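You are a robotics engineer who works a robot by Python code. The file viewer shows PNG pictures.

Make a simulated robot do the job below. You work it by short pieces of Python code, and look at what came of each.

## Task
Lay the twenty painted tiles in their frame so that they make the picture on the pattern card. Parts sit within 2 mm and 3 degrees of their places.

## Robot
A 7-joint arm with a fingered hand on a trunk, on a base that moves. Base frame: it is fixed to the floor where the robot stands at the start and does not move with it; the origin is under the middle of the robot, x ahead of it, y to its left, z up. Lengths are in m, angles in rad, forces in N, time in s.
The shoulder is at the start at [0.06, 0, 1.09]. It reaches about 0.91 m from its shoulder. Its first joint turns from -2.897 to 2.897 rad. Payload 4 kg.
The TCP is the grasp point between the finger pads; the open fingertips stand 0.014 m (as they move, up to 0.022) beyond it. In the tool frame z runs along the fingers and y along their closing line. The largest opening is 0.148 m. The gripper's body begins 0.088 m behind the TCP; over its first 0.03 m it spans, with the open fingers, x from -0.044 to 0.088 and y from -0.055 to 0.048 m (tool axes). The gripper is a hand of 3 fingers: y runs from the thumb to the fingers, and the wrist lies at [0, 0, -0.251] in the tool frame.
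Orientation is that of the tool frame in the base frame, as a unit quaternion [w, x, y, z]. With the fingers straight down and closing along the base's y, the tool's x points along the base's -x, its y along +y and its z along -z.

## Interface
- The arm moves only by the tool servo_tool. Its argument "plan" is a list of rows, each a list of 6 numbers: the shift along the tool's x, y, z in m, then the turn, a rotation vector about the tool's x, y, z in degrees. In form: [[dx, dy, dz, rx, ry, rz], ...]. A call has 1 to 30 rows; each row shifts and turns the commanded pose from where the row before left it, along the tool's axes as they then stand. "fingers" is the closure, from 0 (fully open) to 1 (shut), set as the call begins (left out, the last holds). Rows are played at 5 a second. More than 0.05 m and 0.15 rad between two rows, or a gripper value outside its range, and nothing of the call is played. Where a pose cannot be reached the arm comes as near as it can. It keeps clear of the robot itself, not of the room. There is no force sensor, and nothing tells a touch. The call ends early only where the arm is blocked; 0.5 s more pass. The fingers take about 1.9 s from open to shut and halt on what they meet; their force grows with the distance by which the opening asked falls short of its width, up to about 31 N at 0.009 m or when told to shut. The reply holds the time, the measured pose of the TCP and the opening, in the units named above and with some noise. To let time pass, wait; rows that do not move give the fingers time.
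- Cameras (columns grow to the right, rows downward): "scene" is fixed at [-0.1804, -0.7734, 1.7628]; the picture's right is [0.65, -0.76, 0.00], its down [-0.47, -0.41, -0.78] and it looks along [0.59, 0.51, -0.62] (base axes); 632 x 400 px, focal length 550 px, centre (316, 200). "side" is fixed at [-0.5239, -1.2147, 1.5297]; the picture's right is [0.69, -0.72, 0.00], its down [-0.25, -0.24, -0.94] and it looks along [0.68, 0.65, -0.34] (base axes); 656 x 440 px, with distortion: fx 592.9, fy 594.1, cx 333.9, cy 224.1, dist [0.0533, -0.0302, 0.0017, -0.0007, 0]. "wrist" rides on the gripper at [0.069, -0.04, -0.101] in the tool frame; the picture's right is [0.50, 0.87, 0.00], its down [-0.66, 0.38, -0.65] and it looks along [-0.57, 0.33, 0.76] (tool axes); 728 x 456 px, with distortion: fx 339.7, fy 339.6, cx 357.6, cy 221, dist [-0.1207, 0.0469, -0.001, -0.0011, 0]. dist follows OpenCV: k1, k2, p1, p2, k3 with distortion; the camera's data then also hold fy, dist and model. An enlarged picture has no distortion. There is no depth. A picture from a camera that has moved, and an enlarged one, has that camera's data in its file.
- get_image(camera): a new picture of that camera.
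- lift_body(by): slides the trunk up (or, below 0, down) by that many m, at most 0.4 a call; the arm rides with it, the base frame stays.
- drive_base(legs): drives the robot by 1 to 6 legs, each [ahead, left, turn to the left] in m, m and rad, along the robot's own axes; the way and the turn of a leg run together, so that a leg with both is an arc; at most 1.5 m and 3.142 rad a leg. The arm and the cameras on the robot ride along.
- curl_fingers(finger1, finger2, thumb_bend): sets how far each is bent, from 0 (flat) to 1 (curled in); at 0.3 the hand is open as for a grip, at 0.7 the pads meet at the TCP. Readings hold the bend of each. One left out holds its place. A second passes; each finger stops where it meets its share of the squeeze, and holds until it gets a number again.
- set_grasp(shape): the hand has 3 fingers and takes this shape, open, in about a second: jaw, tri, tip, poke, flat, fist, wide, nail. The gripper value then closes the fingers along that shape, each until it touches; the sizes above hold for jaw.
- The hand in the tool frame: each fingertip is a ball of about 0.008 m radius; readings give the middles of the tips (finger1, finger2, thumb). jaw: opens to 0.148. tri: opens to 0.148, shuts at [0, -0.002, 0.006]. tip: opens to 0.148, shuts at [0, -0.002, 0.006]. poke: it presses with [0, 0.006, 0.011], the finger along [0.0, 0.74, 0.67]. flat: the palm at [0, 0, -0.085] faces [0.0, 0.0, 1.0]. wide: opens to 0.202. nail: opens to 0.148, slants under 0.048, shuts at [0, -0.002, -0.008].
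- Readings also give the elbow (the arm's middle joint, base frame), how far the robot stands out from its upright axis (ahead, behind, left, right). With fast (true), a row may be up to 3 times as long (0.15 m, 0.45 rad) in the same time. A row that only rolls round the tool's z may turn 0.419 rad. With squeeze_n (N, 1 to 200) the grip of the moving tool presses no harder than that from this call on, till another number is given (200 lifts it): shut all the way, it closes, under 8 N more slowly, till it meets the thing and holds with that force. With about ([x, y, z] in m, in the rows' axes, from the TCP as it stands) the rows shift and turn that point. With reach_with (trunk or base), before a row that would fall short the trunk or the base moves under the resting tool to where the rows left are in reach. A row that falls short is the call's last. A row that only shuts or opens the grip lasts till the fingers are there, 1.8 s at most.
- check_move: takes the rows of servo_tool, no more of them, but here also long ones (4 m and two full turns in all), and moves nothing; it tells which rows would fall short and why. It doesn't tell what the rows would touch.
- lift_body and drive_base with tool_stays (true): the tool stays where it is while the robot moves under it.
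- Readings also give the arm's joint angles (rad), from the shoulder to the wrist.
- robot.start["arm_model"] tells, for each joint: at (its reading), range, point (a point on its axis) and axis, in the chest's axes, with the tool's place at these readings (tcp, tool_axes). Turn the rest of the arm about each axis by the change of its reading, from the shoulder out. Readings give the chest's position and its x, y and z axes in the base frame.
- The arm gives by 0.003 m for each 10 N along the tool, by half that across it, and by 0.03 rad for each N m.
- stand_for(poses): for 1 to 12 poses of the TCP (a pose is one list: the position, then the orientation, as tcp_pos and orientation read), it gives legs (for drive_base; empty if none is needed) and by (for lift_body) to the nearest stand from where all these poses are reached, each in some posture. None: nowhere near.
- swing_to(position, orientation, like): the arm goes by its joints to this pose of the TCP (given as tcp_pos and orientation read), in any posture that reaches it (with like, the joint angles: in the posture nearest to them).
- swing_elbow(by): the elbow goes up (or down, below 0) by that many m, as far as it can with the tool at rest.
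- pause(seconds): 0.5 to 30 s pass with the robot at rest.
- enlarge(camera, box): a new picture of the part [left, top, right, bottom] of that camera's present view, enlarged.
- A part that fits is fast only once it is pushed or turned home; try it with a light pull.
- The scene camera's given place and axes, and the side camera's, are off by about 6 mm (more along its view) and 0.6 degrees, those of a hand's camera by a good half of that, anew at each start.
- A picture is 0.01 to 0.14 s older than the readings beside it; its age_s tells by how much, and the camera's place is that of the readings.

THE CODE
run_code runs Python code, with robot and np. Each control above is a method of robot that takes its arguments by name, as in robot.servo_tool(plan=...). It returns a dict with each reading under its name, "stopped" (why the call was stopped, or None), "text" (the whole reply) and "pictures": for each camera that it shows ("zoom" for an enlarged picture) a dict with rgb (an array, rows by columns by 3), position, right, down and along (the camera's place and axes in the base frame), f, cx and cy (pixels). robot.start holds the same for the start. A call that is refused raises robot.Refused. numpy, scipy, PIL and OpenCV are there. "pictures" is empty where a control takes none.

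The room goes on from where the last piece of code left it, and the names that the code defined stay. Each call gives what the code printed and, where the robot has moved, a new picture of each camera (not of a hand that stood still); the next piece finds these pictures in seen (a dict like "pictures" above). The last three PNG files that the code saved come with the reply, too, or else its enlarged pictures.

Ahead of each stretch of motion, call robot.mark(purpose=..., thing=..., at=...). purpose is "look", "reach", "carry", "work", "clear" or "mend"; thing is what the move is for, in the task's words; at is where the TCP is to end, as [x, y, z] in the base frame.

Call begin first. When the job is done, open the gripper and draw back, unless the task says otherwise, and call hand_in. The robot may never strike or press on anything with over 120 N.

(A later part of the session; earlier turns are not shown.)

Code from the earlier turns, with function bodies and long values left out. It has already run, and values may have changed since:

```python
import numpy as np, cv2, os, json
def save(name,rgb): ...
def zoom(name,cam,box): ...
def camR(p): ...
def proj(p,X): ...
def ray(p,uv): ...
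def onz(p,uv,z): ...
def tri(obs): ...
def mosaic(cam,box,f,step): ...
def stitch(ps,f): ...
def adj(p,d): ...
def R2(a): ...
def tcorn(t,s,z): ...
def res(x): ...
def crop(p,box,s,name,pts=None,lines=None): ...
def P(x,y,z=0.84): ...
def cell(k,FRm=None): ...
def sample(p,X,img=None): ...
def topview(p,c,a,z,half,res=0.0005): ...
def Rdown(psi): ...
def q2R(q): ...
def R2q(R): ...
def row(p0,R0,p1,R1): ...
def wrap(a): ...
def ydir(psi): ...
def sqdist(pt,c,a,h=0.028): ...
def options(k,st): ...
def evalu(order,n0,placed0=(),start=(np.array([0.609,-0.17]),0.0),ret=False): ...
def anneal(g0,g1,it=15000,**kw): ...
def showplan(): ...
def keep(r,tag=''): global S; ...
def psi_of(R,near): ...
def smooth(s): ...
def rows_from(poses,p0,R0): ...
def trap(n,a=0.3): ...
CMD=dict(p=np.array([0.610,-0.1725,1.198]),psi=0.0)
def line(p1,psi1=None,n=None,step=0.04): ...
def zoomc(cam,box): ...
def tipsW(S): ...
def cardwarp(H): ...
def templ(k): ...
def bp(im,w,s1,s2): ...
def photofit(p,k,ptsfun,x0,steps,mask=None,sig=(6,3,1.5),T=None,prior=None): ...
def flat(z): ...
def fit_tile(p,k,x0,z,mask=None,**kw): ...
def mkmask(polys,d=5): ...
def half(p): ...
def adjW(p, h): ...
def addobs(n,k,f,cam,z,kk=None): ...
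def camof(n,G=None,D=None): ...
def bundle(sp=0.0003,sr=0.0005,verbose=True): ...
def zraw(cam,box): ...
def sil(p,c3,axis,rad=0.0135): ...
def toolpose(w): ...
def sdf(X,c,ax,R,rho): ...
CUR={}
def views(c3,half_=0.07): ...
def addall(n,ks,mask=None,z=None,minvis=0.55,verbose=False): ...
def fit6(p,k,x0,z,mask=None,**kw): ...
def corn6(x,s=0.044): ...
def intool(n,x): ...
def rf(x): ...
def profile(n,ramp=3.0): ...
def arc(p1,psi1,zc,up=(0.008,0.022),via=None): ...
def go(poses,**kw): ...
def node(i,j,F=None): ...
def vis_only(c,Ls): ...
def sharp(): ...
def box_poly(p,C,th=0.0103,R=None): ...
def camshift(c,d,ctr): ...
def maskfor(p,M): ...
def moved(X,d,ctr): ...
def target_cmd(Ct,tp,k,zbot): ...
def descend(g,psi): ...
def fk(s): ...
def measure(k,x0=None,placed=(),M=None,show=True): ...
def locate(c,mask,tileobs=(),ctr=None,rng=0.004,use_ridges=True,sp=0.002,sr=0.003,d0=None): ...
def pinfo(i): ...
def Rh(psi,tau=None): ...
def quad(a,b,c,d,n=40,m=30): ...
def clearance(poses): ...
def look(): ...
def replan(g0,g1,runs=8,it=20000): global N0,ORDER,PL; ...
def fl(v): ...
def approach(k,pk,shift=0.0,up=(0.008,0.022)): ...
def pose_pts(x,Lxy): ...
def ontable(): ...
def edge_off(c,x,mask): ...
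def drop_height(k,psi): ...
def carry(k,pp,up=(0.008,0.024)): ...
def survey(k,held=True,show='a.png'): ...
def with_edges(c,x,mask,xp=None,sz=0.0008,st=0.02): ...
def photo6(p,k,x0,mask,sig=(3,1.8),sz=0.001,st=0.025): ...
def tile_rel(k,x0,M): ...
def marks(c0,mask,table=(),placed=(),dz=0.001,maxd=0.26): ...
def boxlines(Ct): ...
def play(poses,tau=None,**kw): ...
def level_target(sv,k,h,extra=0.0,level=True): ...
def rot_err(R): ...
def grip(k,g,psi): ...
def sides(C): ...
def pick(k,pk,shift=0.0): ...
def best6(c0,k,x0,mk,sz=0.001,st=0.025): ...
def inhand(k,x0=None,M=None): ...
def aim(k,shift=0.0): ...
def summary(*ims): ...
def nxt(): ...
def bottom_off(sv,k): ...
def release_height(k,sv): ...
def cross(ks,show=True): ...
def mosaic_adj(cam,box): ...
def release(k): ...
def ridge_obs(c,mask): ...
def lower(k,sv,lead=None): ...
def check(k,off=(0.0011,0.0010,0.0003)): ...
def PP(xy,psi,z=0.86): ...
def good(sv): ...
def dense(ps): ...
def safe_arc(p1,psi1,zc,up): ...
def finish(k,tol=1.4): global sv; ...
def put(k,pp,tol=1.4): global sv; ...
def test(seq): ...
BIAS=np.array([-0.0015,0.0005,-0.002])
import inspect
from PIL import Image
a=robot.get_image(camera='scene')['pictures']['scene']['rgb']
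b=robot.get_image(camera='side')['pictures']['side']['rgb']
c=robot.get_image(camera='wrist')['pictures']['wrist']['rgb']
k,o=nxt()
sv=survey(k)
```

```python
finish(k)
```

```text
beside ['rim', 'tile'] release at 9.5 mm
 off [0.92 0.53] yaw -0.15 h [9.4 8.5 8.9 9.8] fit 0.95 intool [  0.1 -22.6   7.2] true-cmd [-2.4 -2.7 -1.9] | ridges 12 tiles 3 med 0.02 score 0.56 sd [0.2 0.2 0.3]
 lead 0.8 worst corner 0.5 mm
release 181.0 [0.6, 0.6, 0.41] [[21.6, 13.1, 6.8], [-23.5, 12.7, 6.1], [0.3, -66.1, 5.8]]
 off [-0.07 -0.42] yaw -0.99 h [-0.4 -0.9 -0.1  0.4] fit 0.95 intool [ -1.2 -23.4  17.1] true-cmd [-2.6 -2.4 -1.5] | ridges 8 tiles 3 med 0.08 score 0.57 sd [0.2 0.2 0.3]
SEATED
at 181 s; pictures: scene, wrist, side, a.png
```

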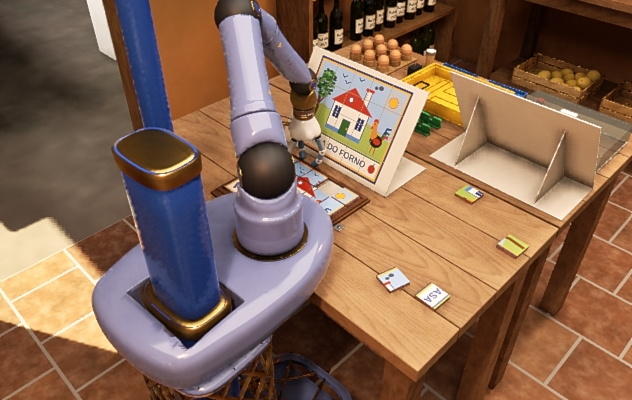

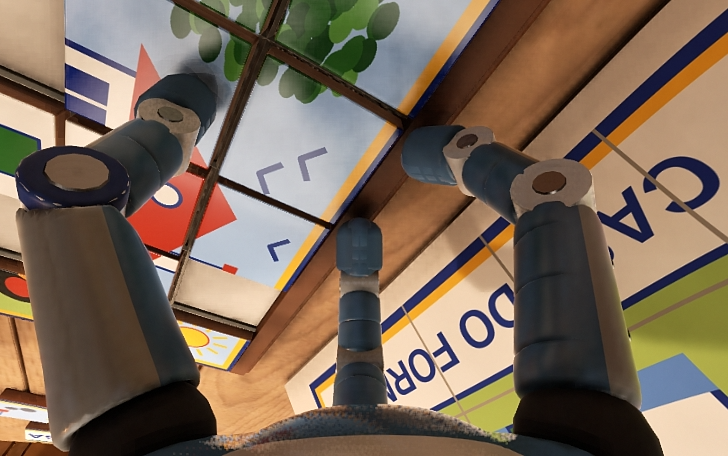

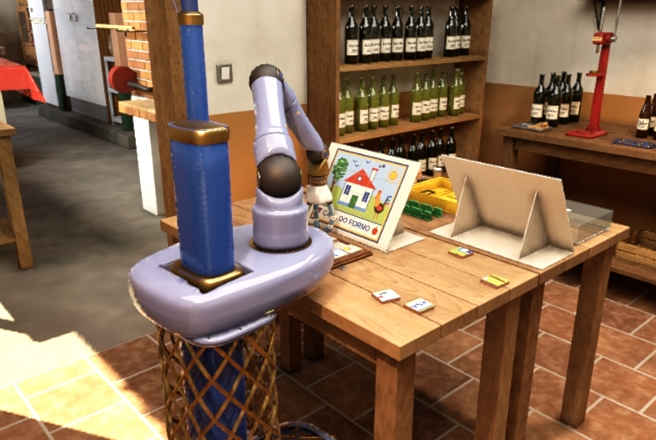

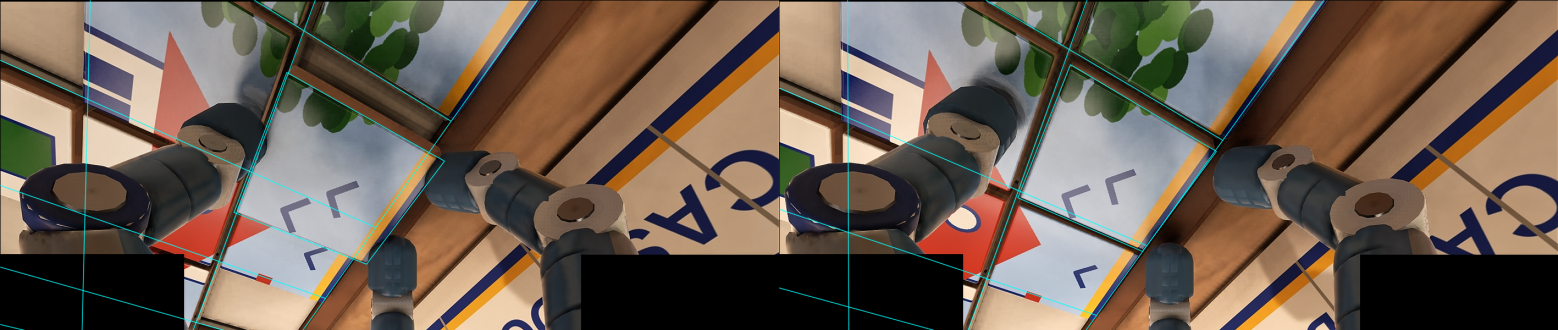

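```python
k,o=nxt(); print(o); pick(k,o['pk'])
```

```text
next (2, 0) tree trunk tile stand 1 [ -98.0674 -184.1254]
{'pk': np.float64(-1.7115988699452198), 'pp': np.float64(-3.213594528000796), 'a': array([ 0.9007, -0.4971]), 'b': array([0.6433, 0.1535]), 'pen': np.float64(0.3022181453185835), 'block': {}, 'nb': [(2, -1), (2, 1)], 'kp': -2}
 bow [-0.06 -0.  ]
t 185.1 rows 18 q [0.347, 1.21, -0.625, 1.014, 0.672, 1.089, -0.813] trunk 0.01 card clearance 0.049
aim: fit 0.91 own z -1.2 all z -0.9 n 0 step [  1.2   4.6 -25.1] turn -0.22 true-cmd [-2.7 -4.5 -1. ] rot err [-0.03 -0.15  0.28]
grip: tips [[17.5, 11.7, 6.1], [-18.2, 11.7, 6.4], [-0.1, -55.9, 6.5]] fit 0.90 tile in tool [ -0.9 -22.4   7. ] z thumb side 6.3 finger side 7.7 tilt [-0.1  1. ]
at 187 s; pictures: scene, wrist, side, a.png, b.png
```

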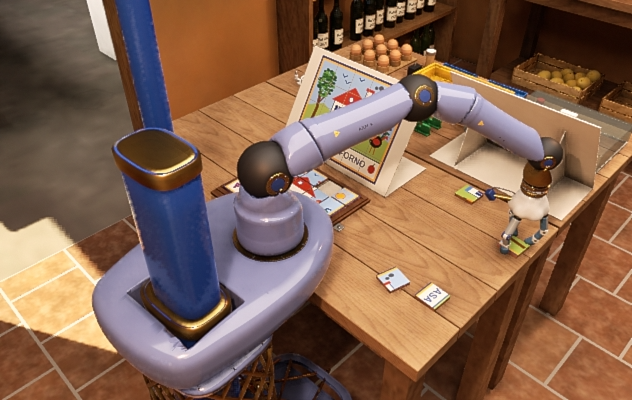

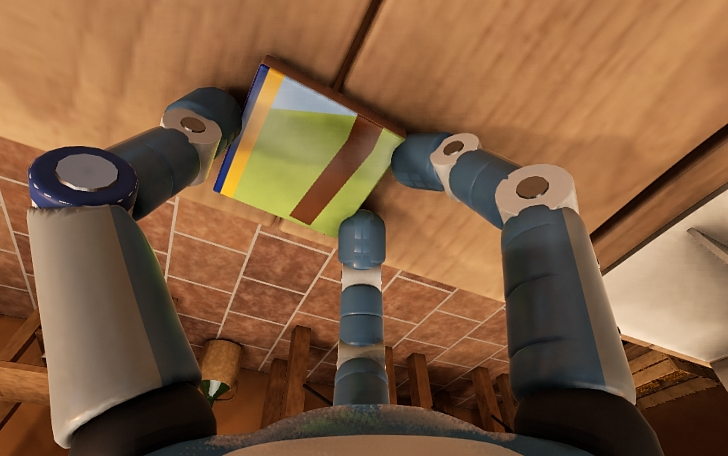

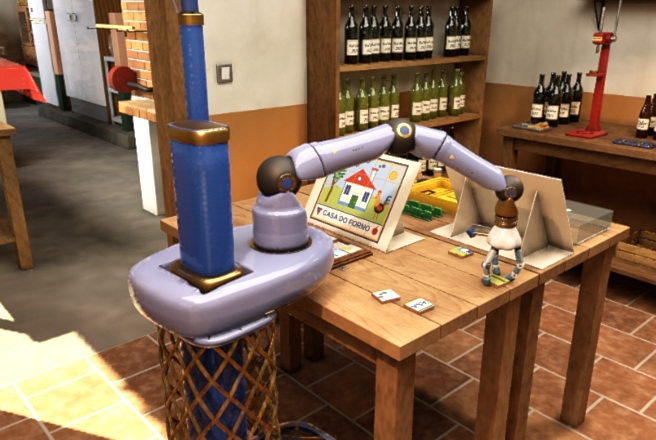

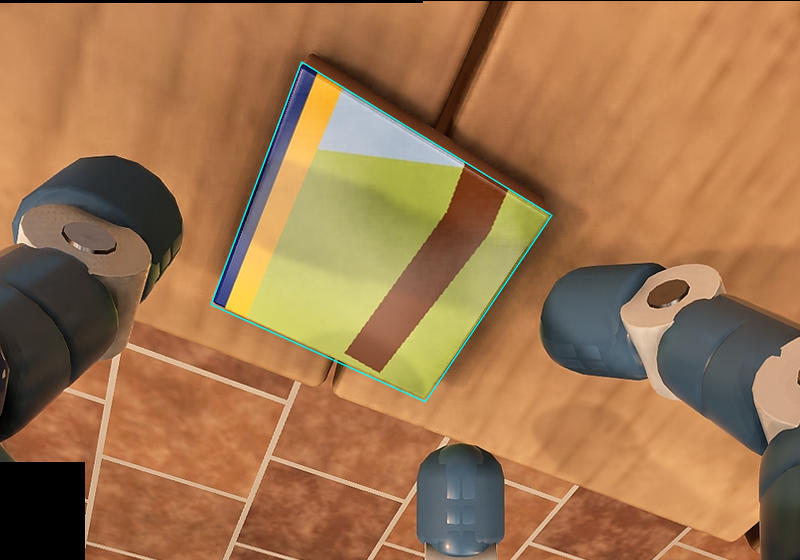

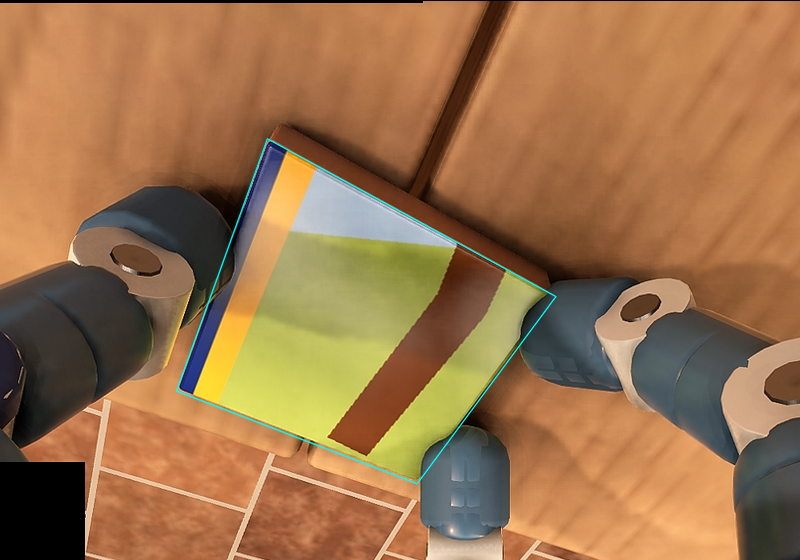

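```python
carry(k,o['pp']); sv=survey(k); print(' ',sides(sv['C']), good(sv))
```

```text
t 191.7 rows 20 q [-1.625, 0.838, -0.88, 2.152, 1.077, 0.698, 1.623] trunk 0.01 card clearance 0.043
 off [-2.12 -0.62] yaw -0.38 h [19.8 19.9 18.2 18. ] fit 0.93 intool [ -0.5 -22.2   7.7] true-cmd [-4.2  0.3 -0.9] | ridges 8 tiles 6 med 0.01 score 0.65 sd [0.2 0.1 0.2]
  z thumb side 6.6 finger side 8.7 True
at 192 s; pictures: scene, wrist, side, a.png
```

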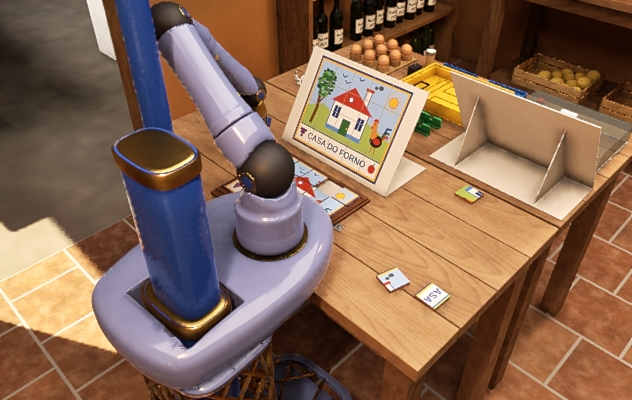

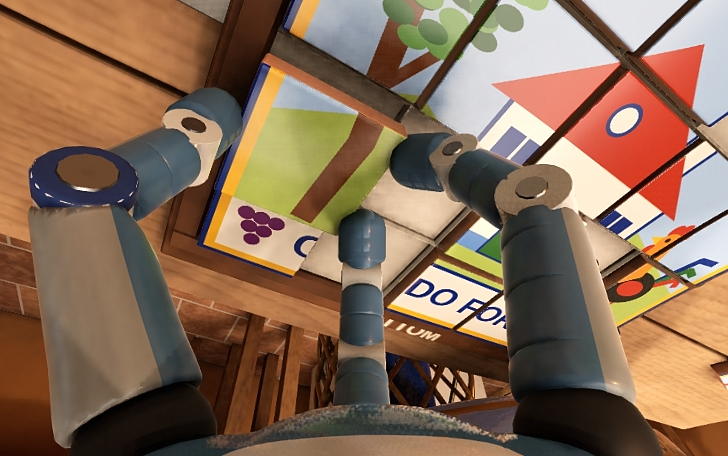

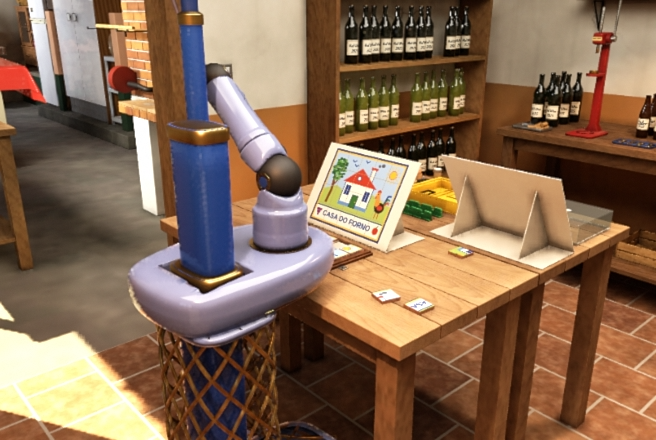

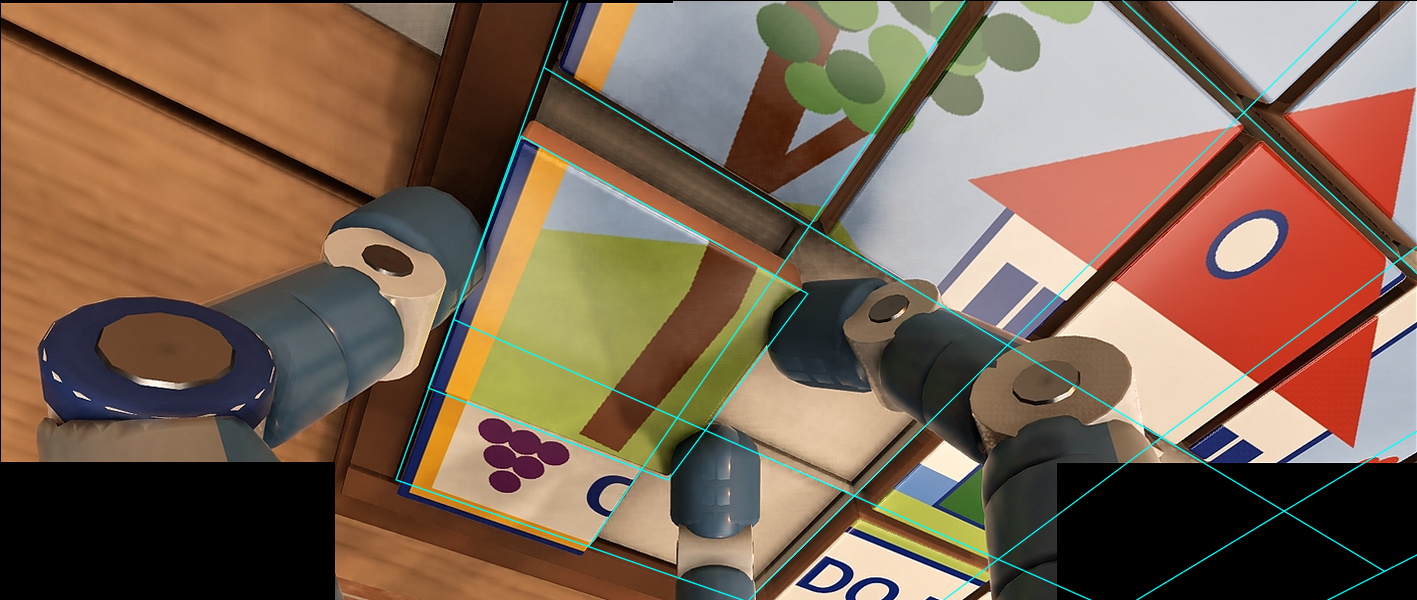

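```python
finish(k)
```

```text
beside ['ridge', 'rim'] release at 3.6 mm
 off [-0.43 -0.75] yaw 0.29 h [3.5 3.6 1.9 1.8] fit 0.92 intool [ -0.6 -22.2   7.9] true-cmd [-4.4 -0.1 -1.5] | ridges 10 tiles 5 med 0.02 score 0.64 sd [0.1 0.1 0.2]
 lead 0.1 worst corner 0.6 mm
release 193.7 [0.6, 0.6, 0.41] [[21.3, 14.3, 5.4], [-22.1, 12.7, 6.2], [0.4, -65.2, 5.9]]
 off [-0.2   0.34] yaw -0.35 h [ 0.6 -0.5 -0.7  0.4] fit 0.93 intool [ -0.4 -23.5  11. ] true-cmd [-4.4 -0.3 -1.2] | ridges 10 tiles 5 med 0.02 score 0.63 sd [0.1 0.1 0.2]
SEATED
at 194 s; pictures: scene, wrist, side, a.png
```

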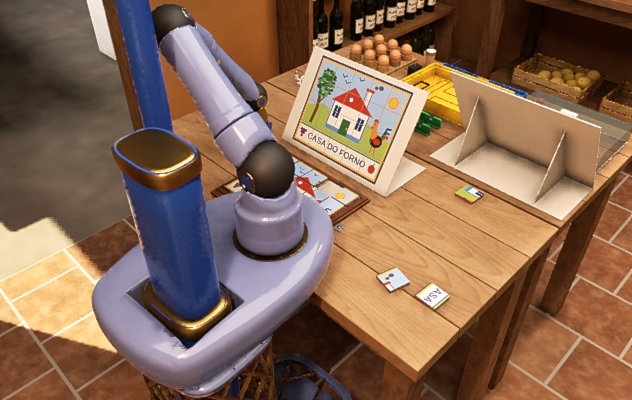

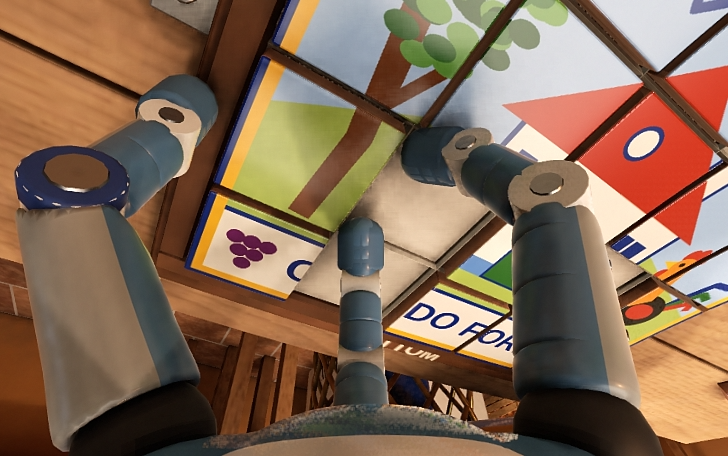

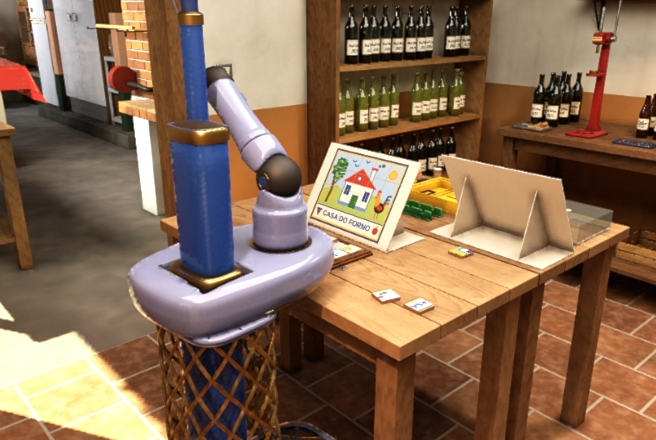

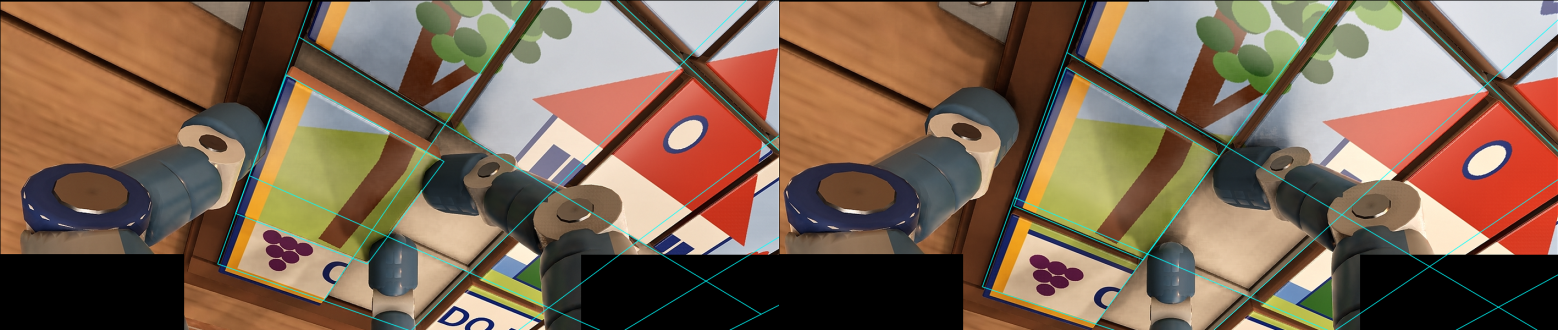

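```python
k,o=nxt(); print(o); pick(k,o['pk'])
```

```text
next (2, 3) right house-foot tile stand 1 [-187.2433  -94.1254]
{'pk': np.float64(-3.2680122106098866), 'pp': np.float64(-1.6427982012058995), 'a': array([ 0.9885, -0.335 ]), 'b': array([ 0.6566, -0.0034]), 'pen': np.float64(0.6164050616432609), 'block': {}, 'nb': [(1, 3), (3, 3)], 'kp': -1}
 bow [-0.06 -0.09]
t 198.1 rows 19 q [-0.051, 1.314, -0.913, 0.979, 0.949, 1.211, 0.965] trunk 0.01 card clearance 0.041
aim: fit 0.95 own z 1.9 all z 1.4 n 0 step [  2.1   2.  -26.7] turn -0.09 true-cmd [-3.7 -1.4  1.1] rot err [0.07 0.02 0.24]
grip: tips [[17.3, 12.5, 6.4], [-17.2, 11.8, 6.1], [0.3, -56.2, 4.6]] fit 0.92 tile in tool [ -0.9 -22.8   6.1] z thumb side 5.5 finger side 6.8 tilt [ 0.8 -0.2]
at 200 s; pictures: scene, wrist, side, a.png, b.png
```

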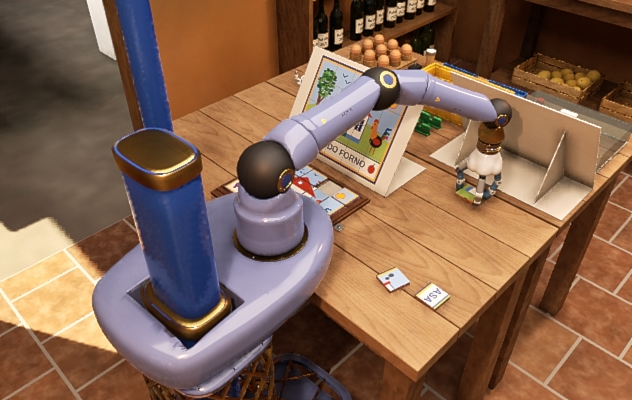

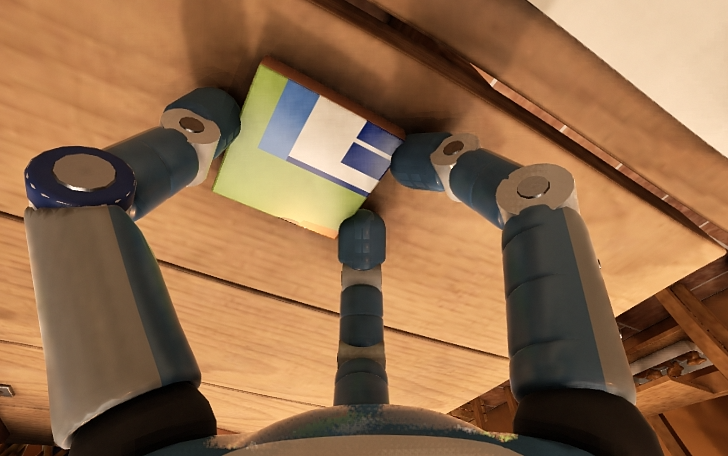

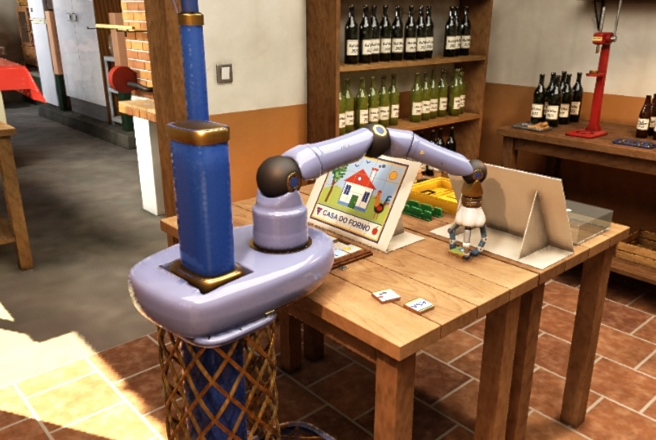

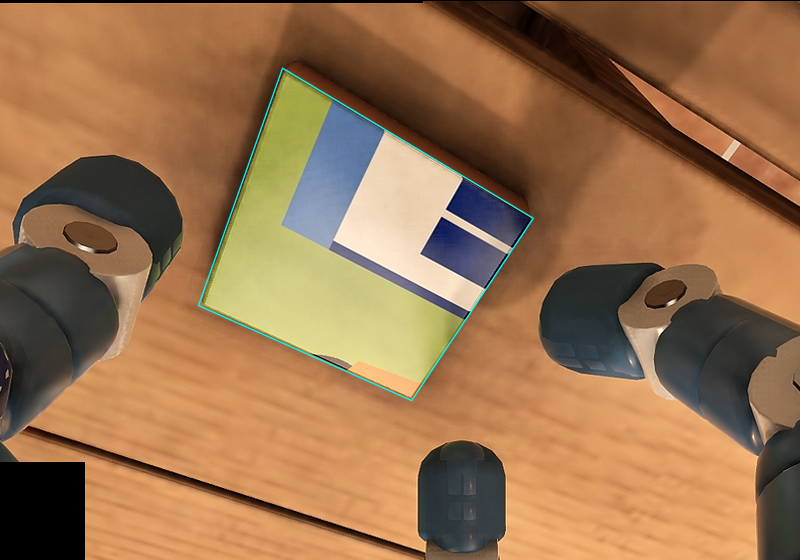

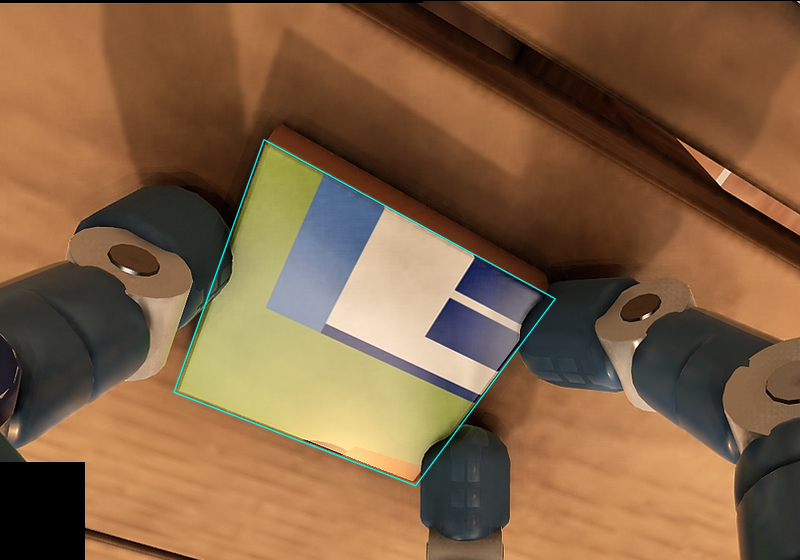

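```python
carry(k,o['pp']); sv=survey(k); print(' ',sides(sv['C']), good(sv))
```

```text
bow [-0.03 -0.06]
t 204.2 rows 16 q [-0.944, 0.539, -0.485, 2.484, 0.962, 0.286, -0.349] trunk 0.01 card clearance 0.040
 off [-0.22 -4.31] yaw -0.13 h [17.4 16.7 17.  17.7] fit 0.95 intool [ -0.6 -22.4   6.1] true-cmd [-2.4 -4.1 -3.3] | ridges 3 tiles 5 med 0.01 score 0.66 sd [0.2 0.2 0.2]
  z thumb side 5.5 finger side 6.7 False
at 204 s; pictures: scene, wrist, side, a.png
```

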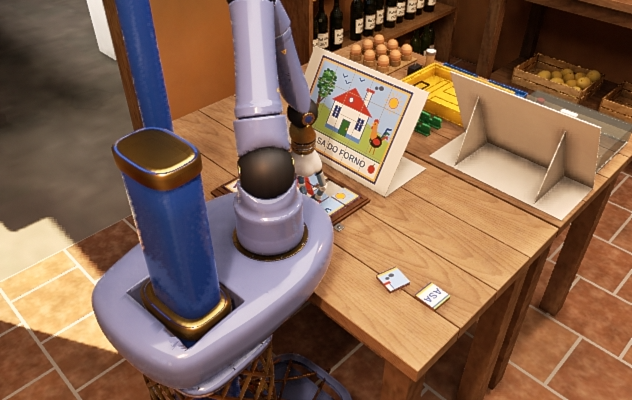

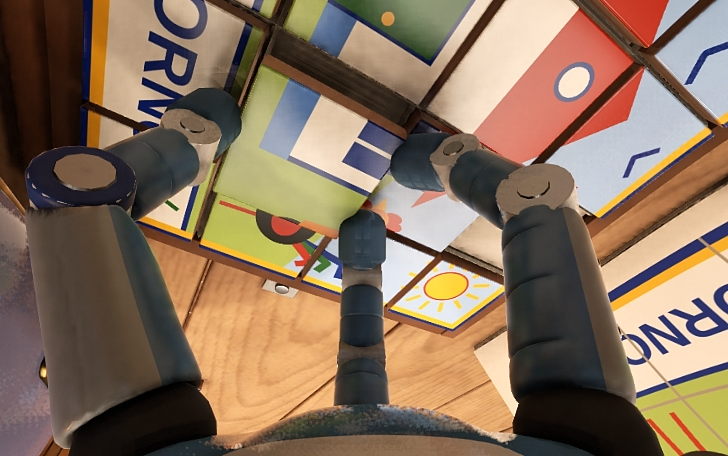

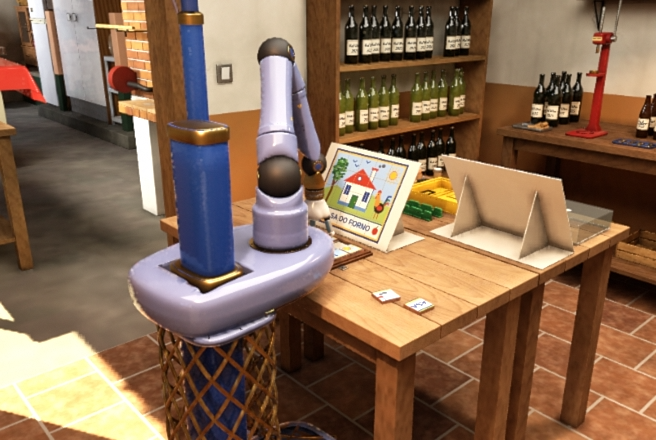

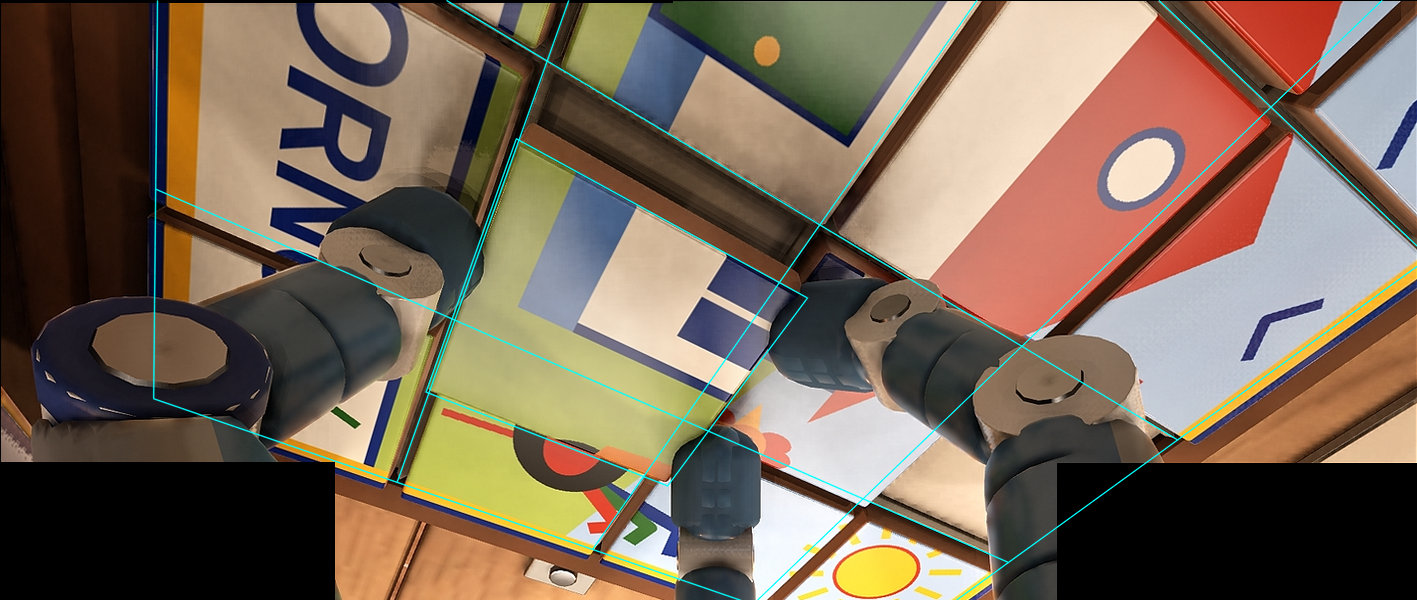

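```python
am=robot.start['arm_model']
print(type(am))
try:
    for j in am['joints']: print(j['range'])
except Exception as e: print(am)
print({kk:S[kk] for kk in S if kk not in('pictures','text')})
print(CUR['p'],CMD, (CUR['p']-CMD['p'])*1000, rot_err(CUR['R']))
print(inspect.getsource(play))
```

```text
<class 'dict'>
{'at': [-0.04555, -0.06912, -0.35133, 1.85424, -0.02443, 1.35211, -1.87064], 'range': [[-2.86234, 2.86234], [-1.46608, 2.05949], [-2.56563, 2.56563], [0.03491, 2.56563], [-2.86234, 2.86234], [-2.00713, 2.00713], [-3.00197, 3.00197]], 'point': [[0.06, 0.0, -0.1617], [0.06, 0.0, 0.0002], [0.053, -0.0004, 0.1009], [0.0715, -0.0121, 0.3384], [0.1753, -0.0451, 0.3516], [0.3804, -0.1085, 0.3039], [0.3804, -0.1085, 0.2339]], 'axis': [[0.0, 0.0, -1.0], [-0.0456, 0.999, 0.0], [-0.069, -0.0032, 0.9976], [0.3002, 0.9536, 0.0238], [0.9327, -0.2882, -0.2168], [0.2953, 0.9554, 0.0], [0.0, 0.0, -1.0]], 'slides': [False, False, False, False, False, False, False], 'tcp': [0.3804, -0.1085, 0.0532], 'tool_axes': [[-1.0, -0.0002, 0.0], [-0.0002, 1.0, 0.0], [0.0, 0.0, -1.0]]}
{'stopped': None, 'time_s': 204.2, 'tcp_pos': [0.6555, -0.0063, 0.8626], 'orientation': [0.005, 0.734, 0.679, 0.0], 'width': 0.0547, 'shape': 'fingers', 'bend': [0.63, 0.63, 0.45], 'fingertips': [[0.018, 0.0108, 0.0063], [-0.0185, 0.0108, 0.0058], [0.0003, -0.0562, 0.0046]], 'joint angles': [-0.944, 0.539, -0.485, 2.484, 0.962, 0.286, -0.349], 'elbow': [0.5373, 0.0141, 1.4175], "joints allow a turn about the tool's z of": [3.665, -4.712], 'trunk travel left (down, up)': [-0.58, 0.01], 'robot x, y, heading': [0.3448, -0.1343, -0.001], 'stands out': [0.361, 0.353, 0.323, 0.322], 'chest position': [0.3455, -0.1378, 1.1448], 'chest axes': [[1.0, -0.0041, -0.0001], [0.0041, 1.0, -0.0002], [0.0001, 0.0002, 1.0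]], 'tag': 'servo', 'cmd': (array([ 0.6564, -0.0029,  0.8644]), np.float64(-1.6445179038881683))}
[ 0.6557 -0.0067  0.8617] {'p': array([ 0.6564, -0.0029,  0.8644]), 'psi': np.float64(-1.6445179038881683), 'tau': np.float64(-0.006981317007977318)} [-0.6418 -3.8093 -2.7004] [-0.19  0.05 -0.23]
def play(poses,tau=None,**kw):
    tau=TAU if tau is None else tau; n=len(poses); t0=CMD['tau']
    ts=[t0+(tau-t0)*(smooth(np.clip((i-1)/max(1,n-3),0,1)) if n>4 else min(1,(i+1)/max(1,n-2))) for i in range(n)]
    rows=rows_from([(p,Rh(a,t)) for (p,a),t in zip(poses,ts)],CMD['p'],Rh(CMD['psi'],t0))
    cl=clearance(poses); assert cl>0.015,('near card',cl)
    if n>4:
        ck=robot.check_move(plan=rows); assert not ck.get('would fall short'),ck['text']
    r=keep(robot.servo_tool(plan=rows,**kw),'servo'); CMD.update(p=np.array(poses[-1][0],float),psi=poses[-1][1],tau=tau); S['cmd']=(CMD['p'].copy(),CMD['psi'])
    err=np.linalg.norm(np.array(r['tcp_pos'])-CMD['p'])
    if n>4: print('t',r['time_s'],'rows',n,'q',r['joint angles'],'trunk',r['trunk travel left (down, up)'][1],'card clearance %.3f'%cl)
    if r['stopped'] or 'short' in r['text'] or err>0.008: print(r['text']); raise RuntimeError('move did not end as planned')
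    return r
at 204 s; pictures: none, as the robot has not moved
```

```python
def good(sv): return sv['fit']>0.72 and sv['info'].get('sd',np.ones(6))[:2].max()<0.0006 and np.linalg.norm(sv['info']['d'][:3])<0.0035 and np.linalg.norm(sv['tp']-CMD['p']-BIAS)<0.007
print(good(sv))
sv,h=lower(k,sv); print(good(sv),bottom_off(sv,k),S['fingertips'])
```

```text
True
 beside ['tile', 'tile'] release at 11.8 mm
 off [0.25 0.57] yaw 0.12 h [12.2 11.4 12.1 12.9] fit 0.96 intool [ -0.8 -22.4   6.3] true-cmd [-2.7 -3.3 -2.7] | ridges 4 tiles 6 med 0.01 score 0.67 sd [0.1 0.1 0.2]
 lead 0.5 worst corner 0.5 mm
True 0.5080196817144429 [[0.018, 0.0108, 0.0063], [-0.0185, 0.0108, 0.0058], [0.0003, -0.0562, 0.0046]]
at 205 s; pictures: scene, wrist, side, b.png
```

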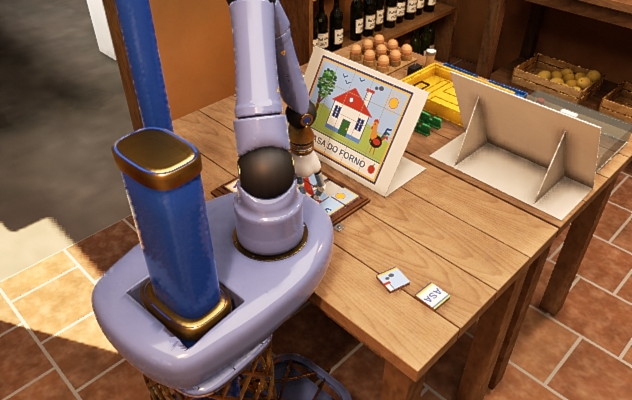

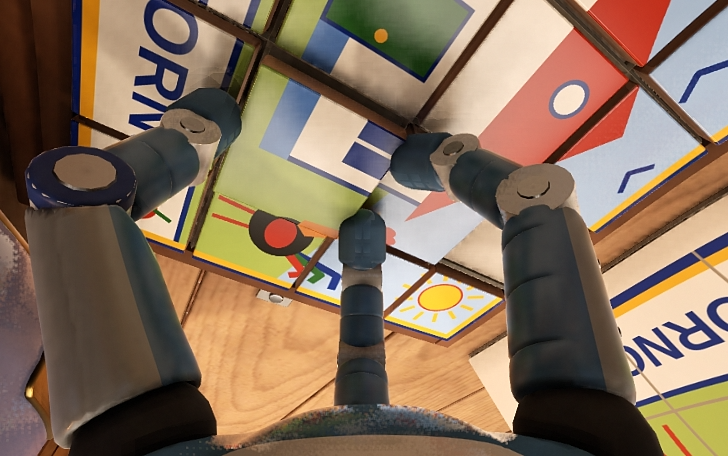

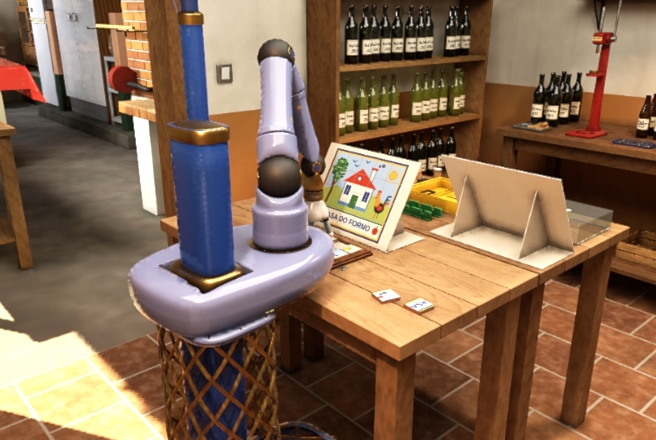

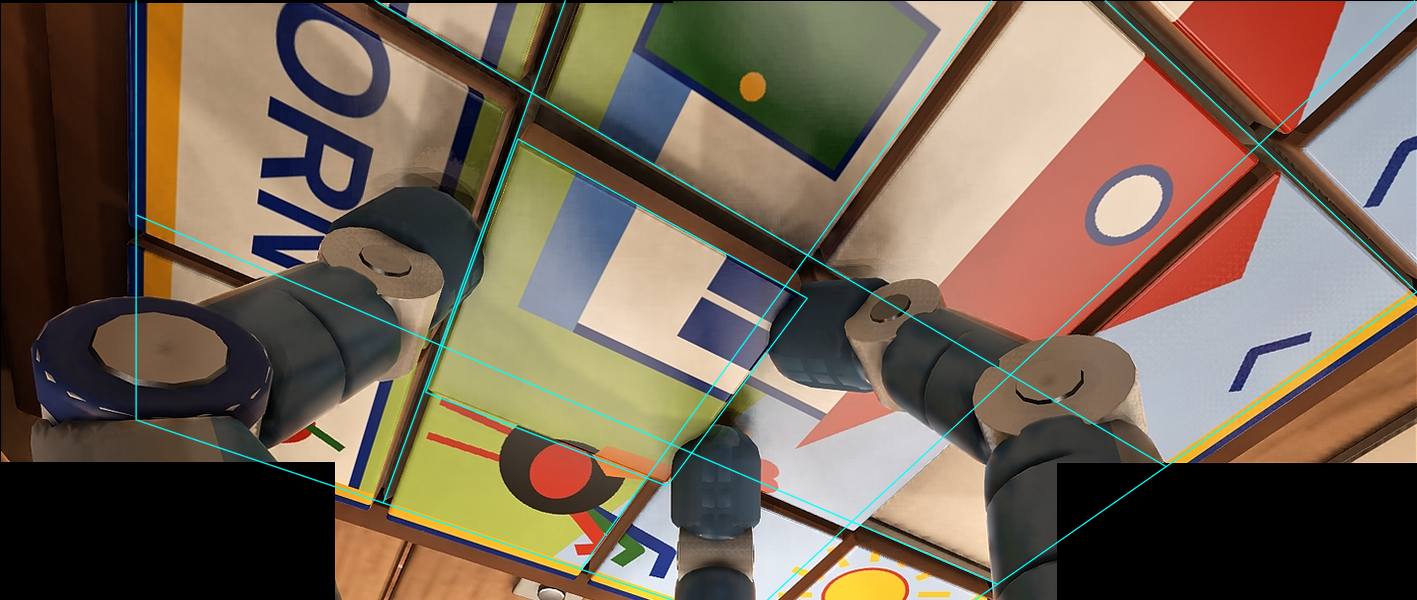

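```python
sv,ok=release(k)
```

```text
release 206.2 [0.6, 0.6, 0.42] [[22.1, 12.2, 6.5], [-22.8, 13.2, 6.6], [-0.3, -63.5, 5.6]]
 off [ 0.72 -0.1 ] yaw 0.60 h [-0.6 -0.1  0.  -0.5] fit 0.92 intool [ -1.5 -21.9  19.6] true-cmd [-2.8 -3.2 -1.9] | ridges 4 tiles 7 med 0.07 score 0.67 sd [0.1 0.1 0.2]
SEATED
at 206 s; pictures: scene, wrist, side, c.png
```

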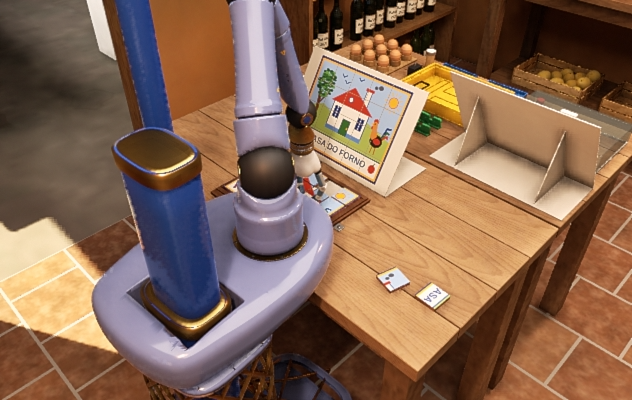

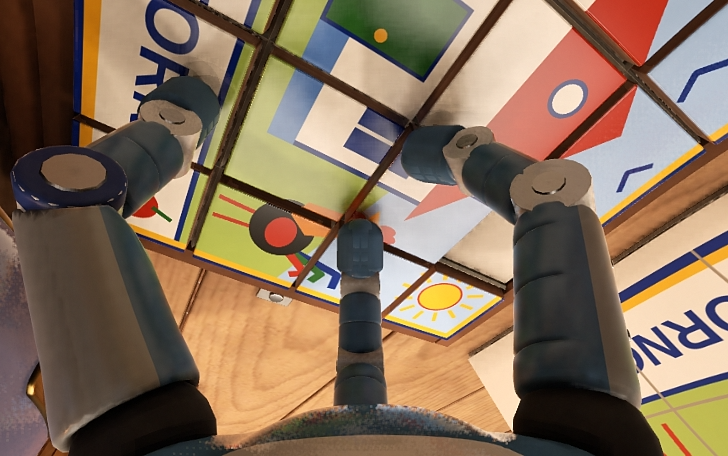

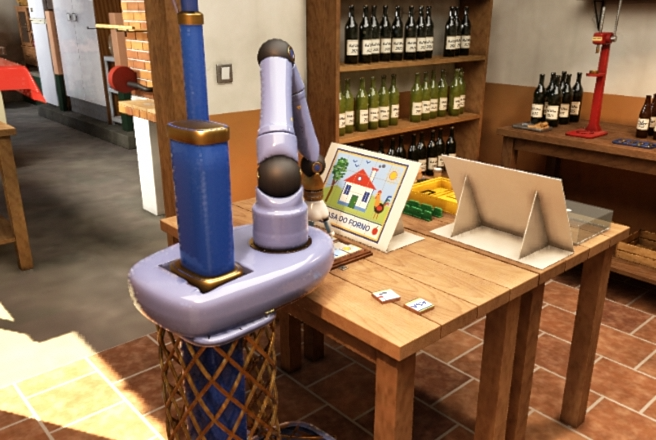

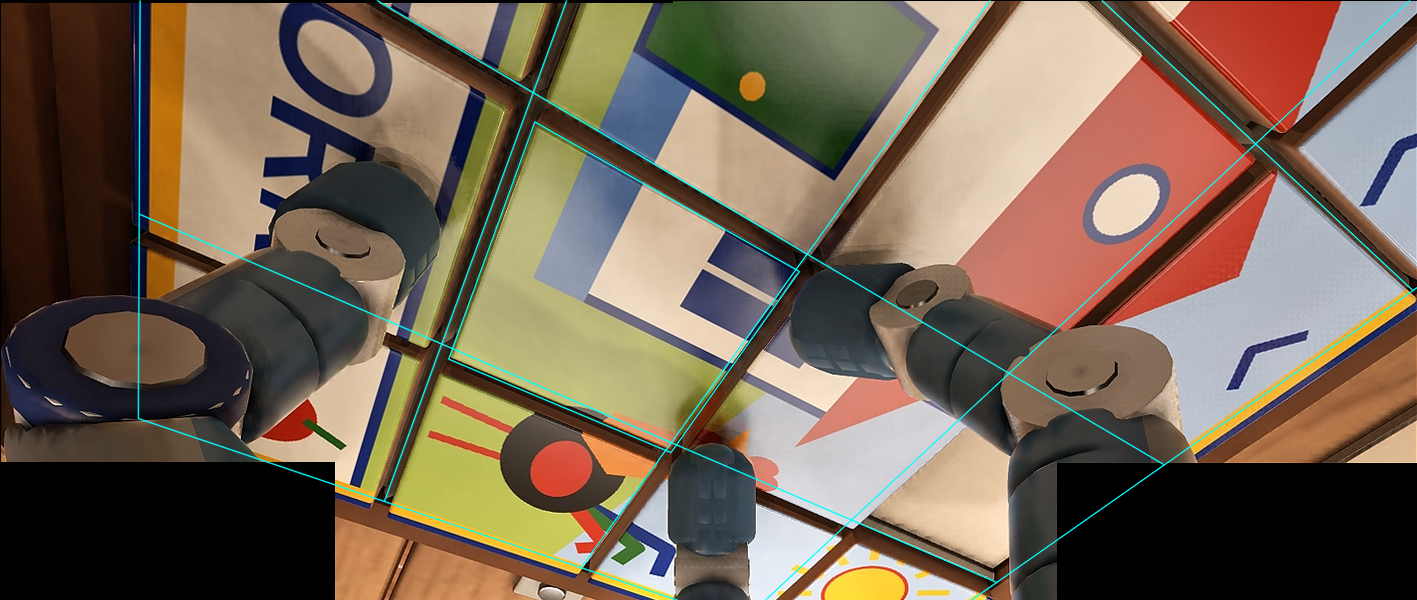

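```python
k,o=nxt(); print(o); pick(k,o['pk'])
```

```text
next (0, 3) chimney tile stand 1 [-109.2735 -184.1254]
{'pk': np.float64(-1.9071830756071209), 'pp': np.float64(-3.213594528000796), 'a': array([ 0.6153, -0.3432]), 'b': array([ 0.7501, -0.0347]), 'pen': np.float64(0.18720951499850647), 'block': {}, 'nb': [(0, 2), (0, 4)], 'kp': -2}
 bow [ 0.06 -0.  ]
t 209.3 rows 13 q [0.297, 0.567, -0.527, 2.44, 0.998, 0.333, -1.393] trunk 0.01 card clearance 0.118
aim: fit 0.96 own z 0.7 all z 0.1 n 1 step [  0.9   4.7 -25.4] turn -0.10 true-cmd [-2.4 -4.3 -0.2] rot err [-0.04 -0.3   0.09]
grip: tips [[18.9, 12.6, 6.8], [-19.5, 11.3, 7.1], [0.4, -55.0, 5.8]] fit 0.95 tile in tool [  0.2 -21.6   7.1] z thumb side 6.2 finger side 8.1 tilt [0.7 0.9]
at 211 s; pictures: scene, wrist, side, a.png, b.png
```

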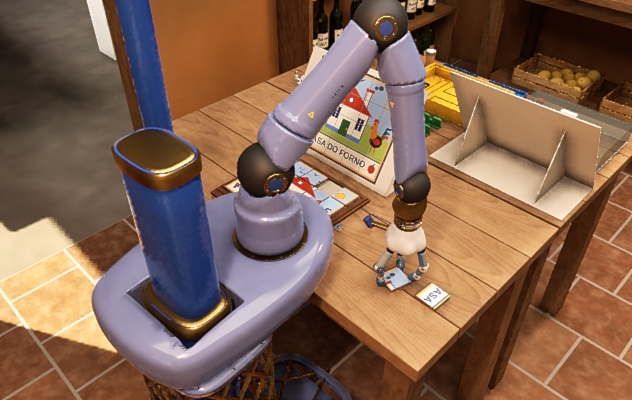

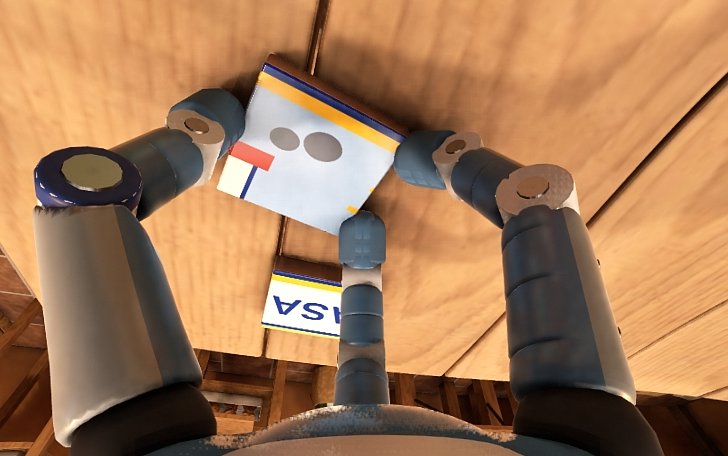

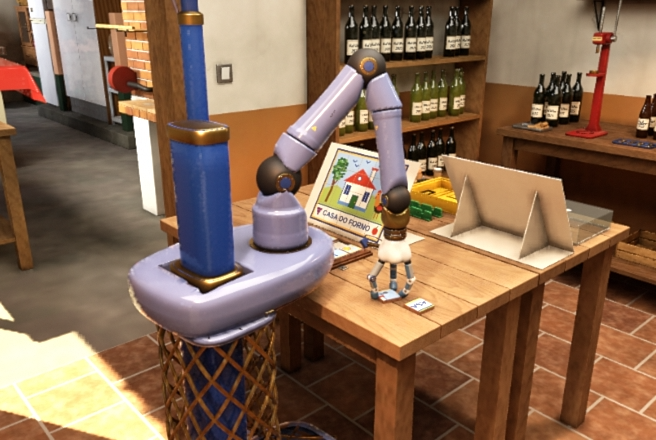

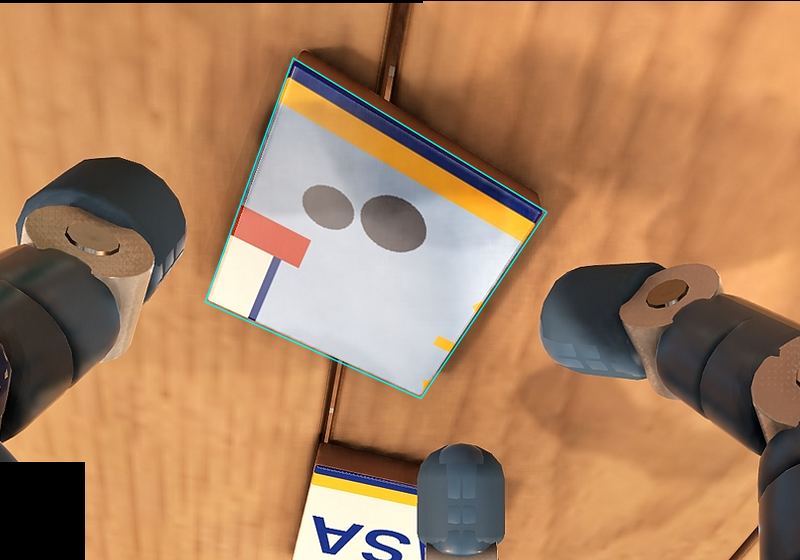

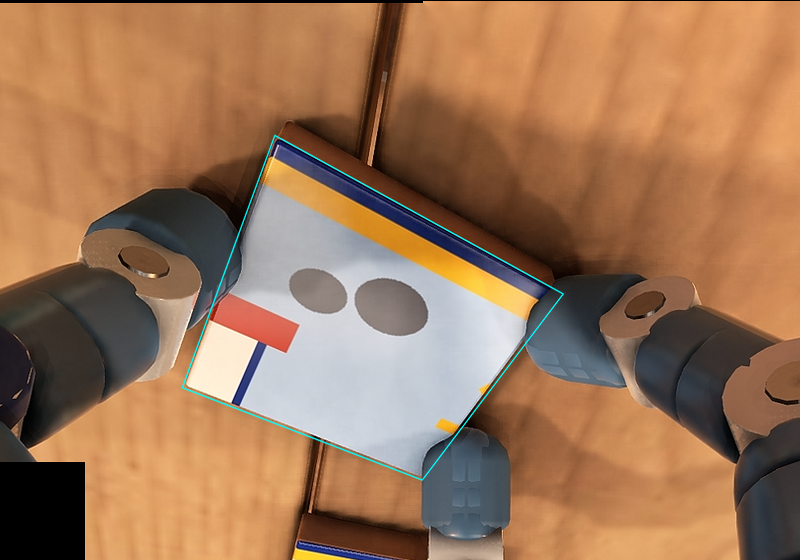

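```python
carry(k,o['pp']); sv=survey(k); print(' ',sides(sv['C']), good(sv),S['fingertips'])
```

```text
bow [ 0.015 -0.015]
t 214.9 rows 14 q [-1.042, 0.805, -0.874, 2.213, 1.098, 0.663, 0.991] trunk 0.01 card clearance 0.064
 off [-2.74 -2.03] yaw 0.29 h [20.2 22.5 14.2 11.9] fit 0.74 intool [  1.  -20.8  10.1] true-cmd [-5.  -0.5 -0.4] | ridges 0 tiles 5 med 0.00 score 0.00 sd [0.3 0.2 0.4]
  z thumb side 5.8 finger side 14.5 True [[0.0193, 0.0117, 0.0071], [-0.0185, 0.0112, 0.0068], [-0.0001, -0.0544, 0.005]]
at 215 s; pictures: scene, wrist, side, a.png
```

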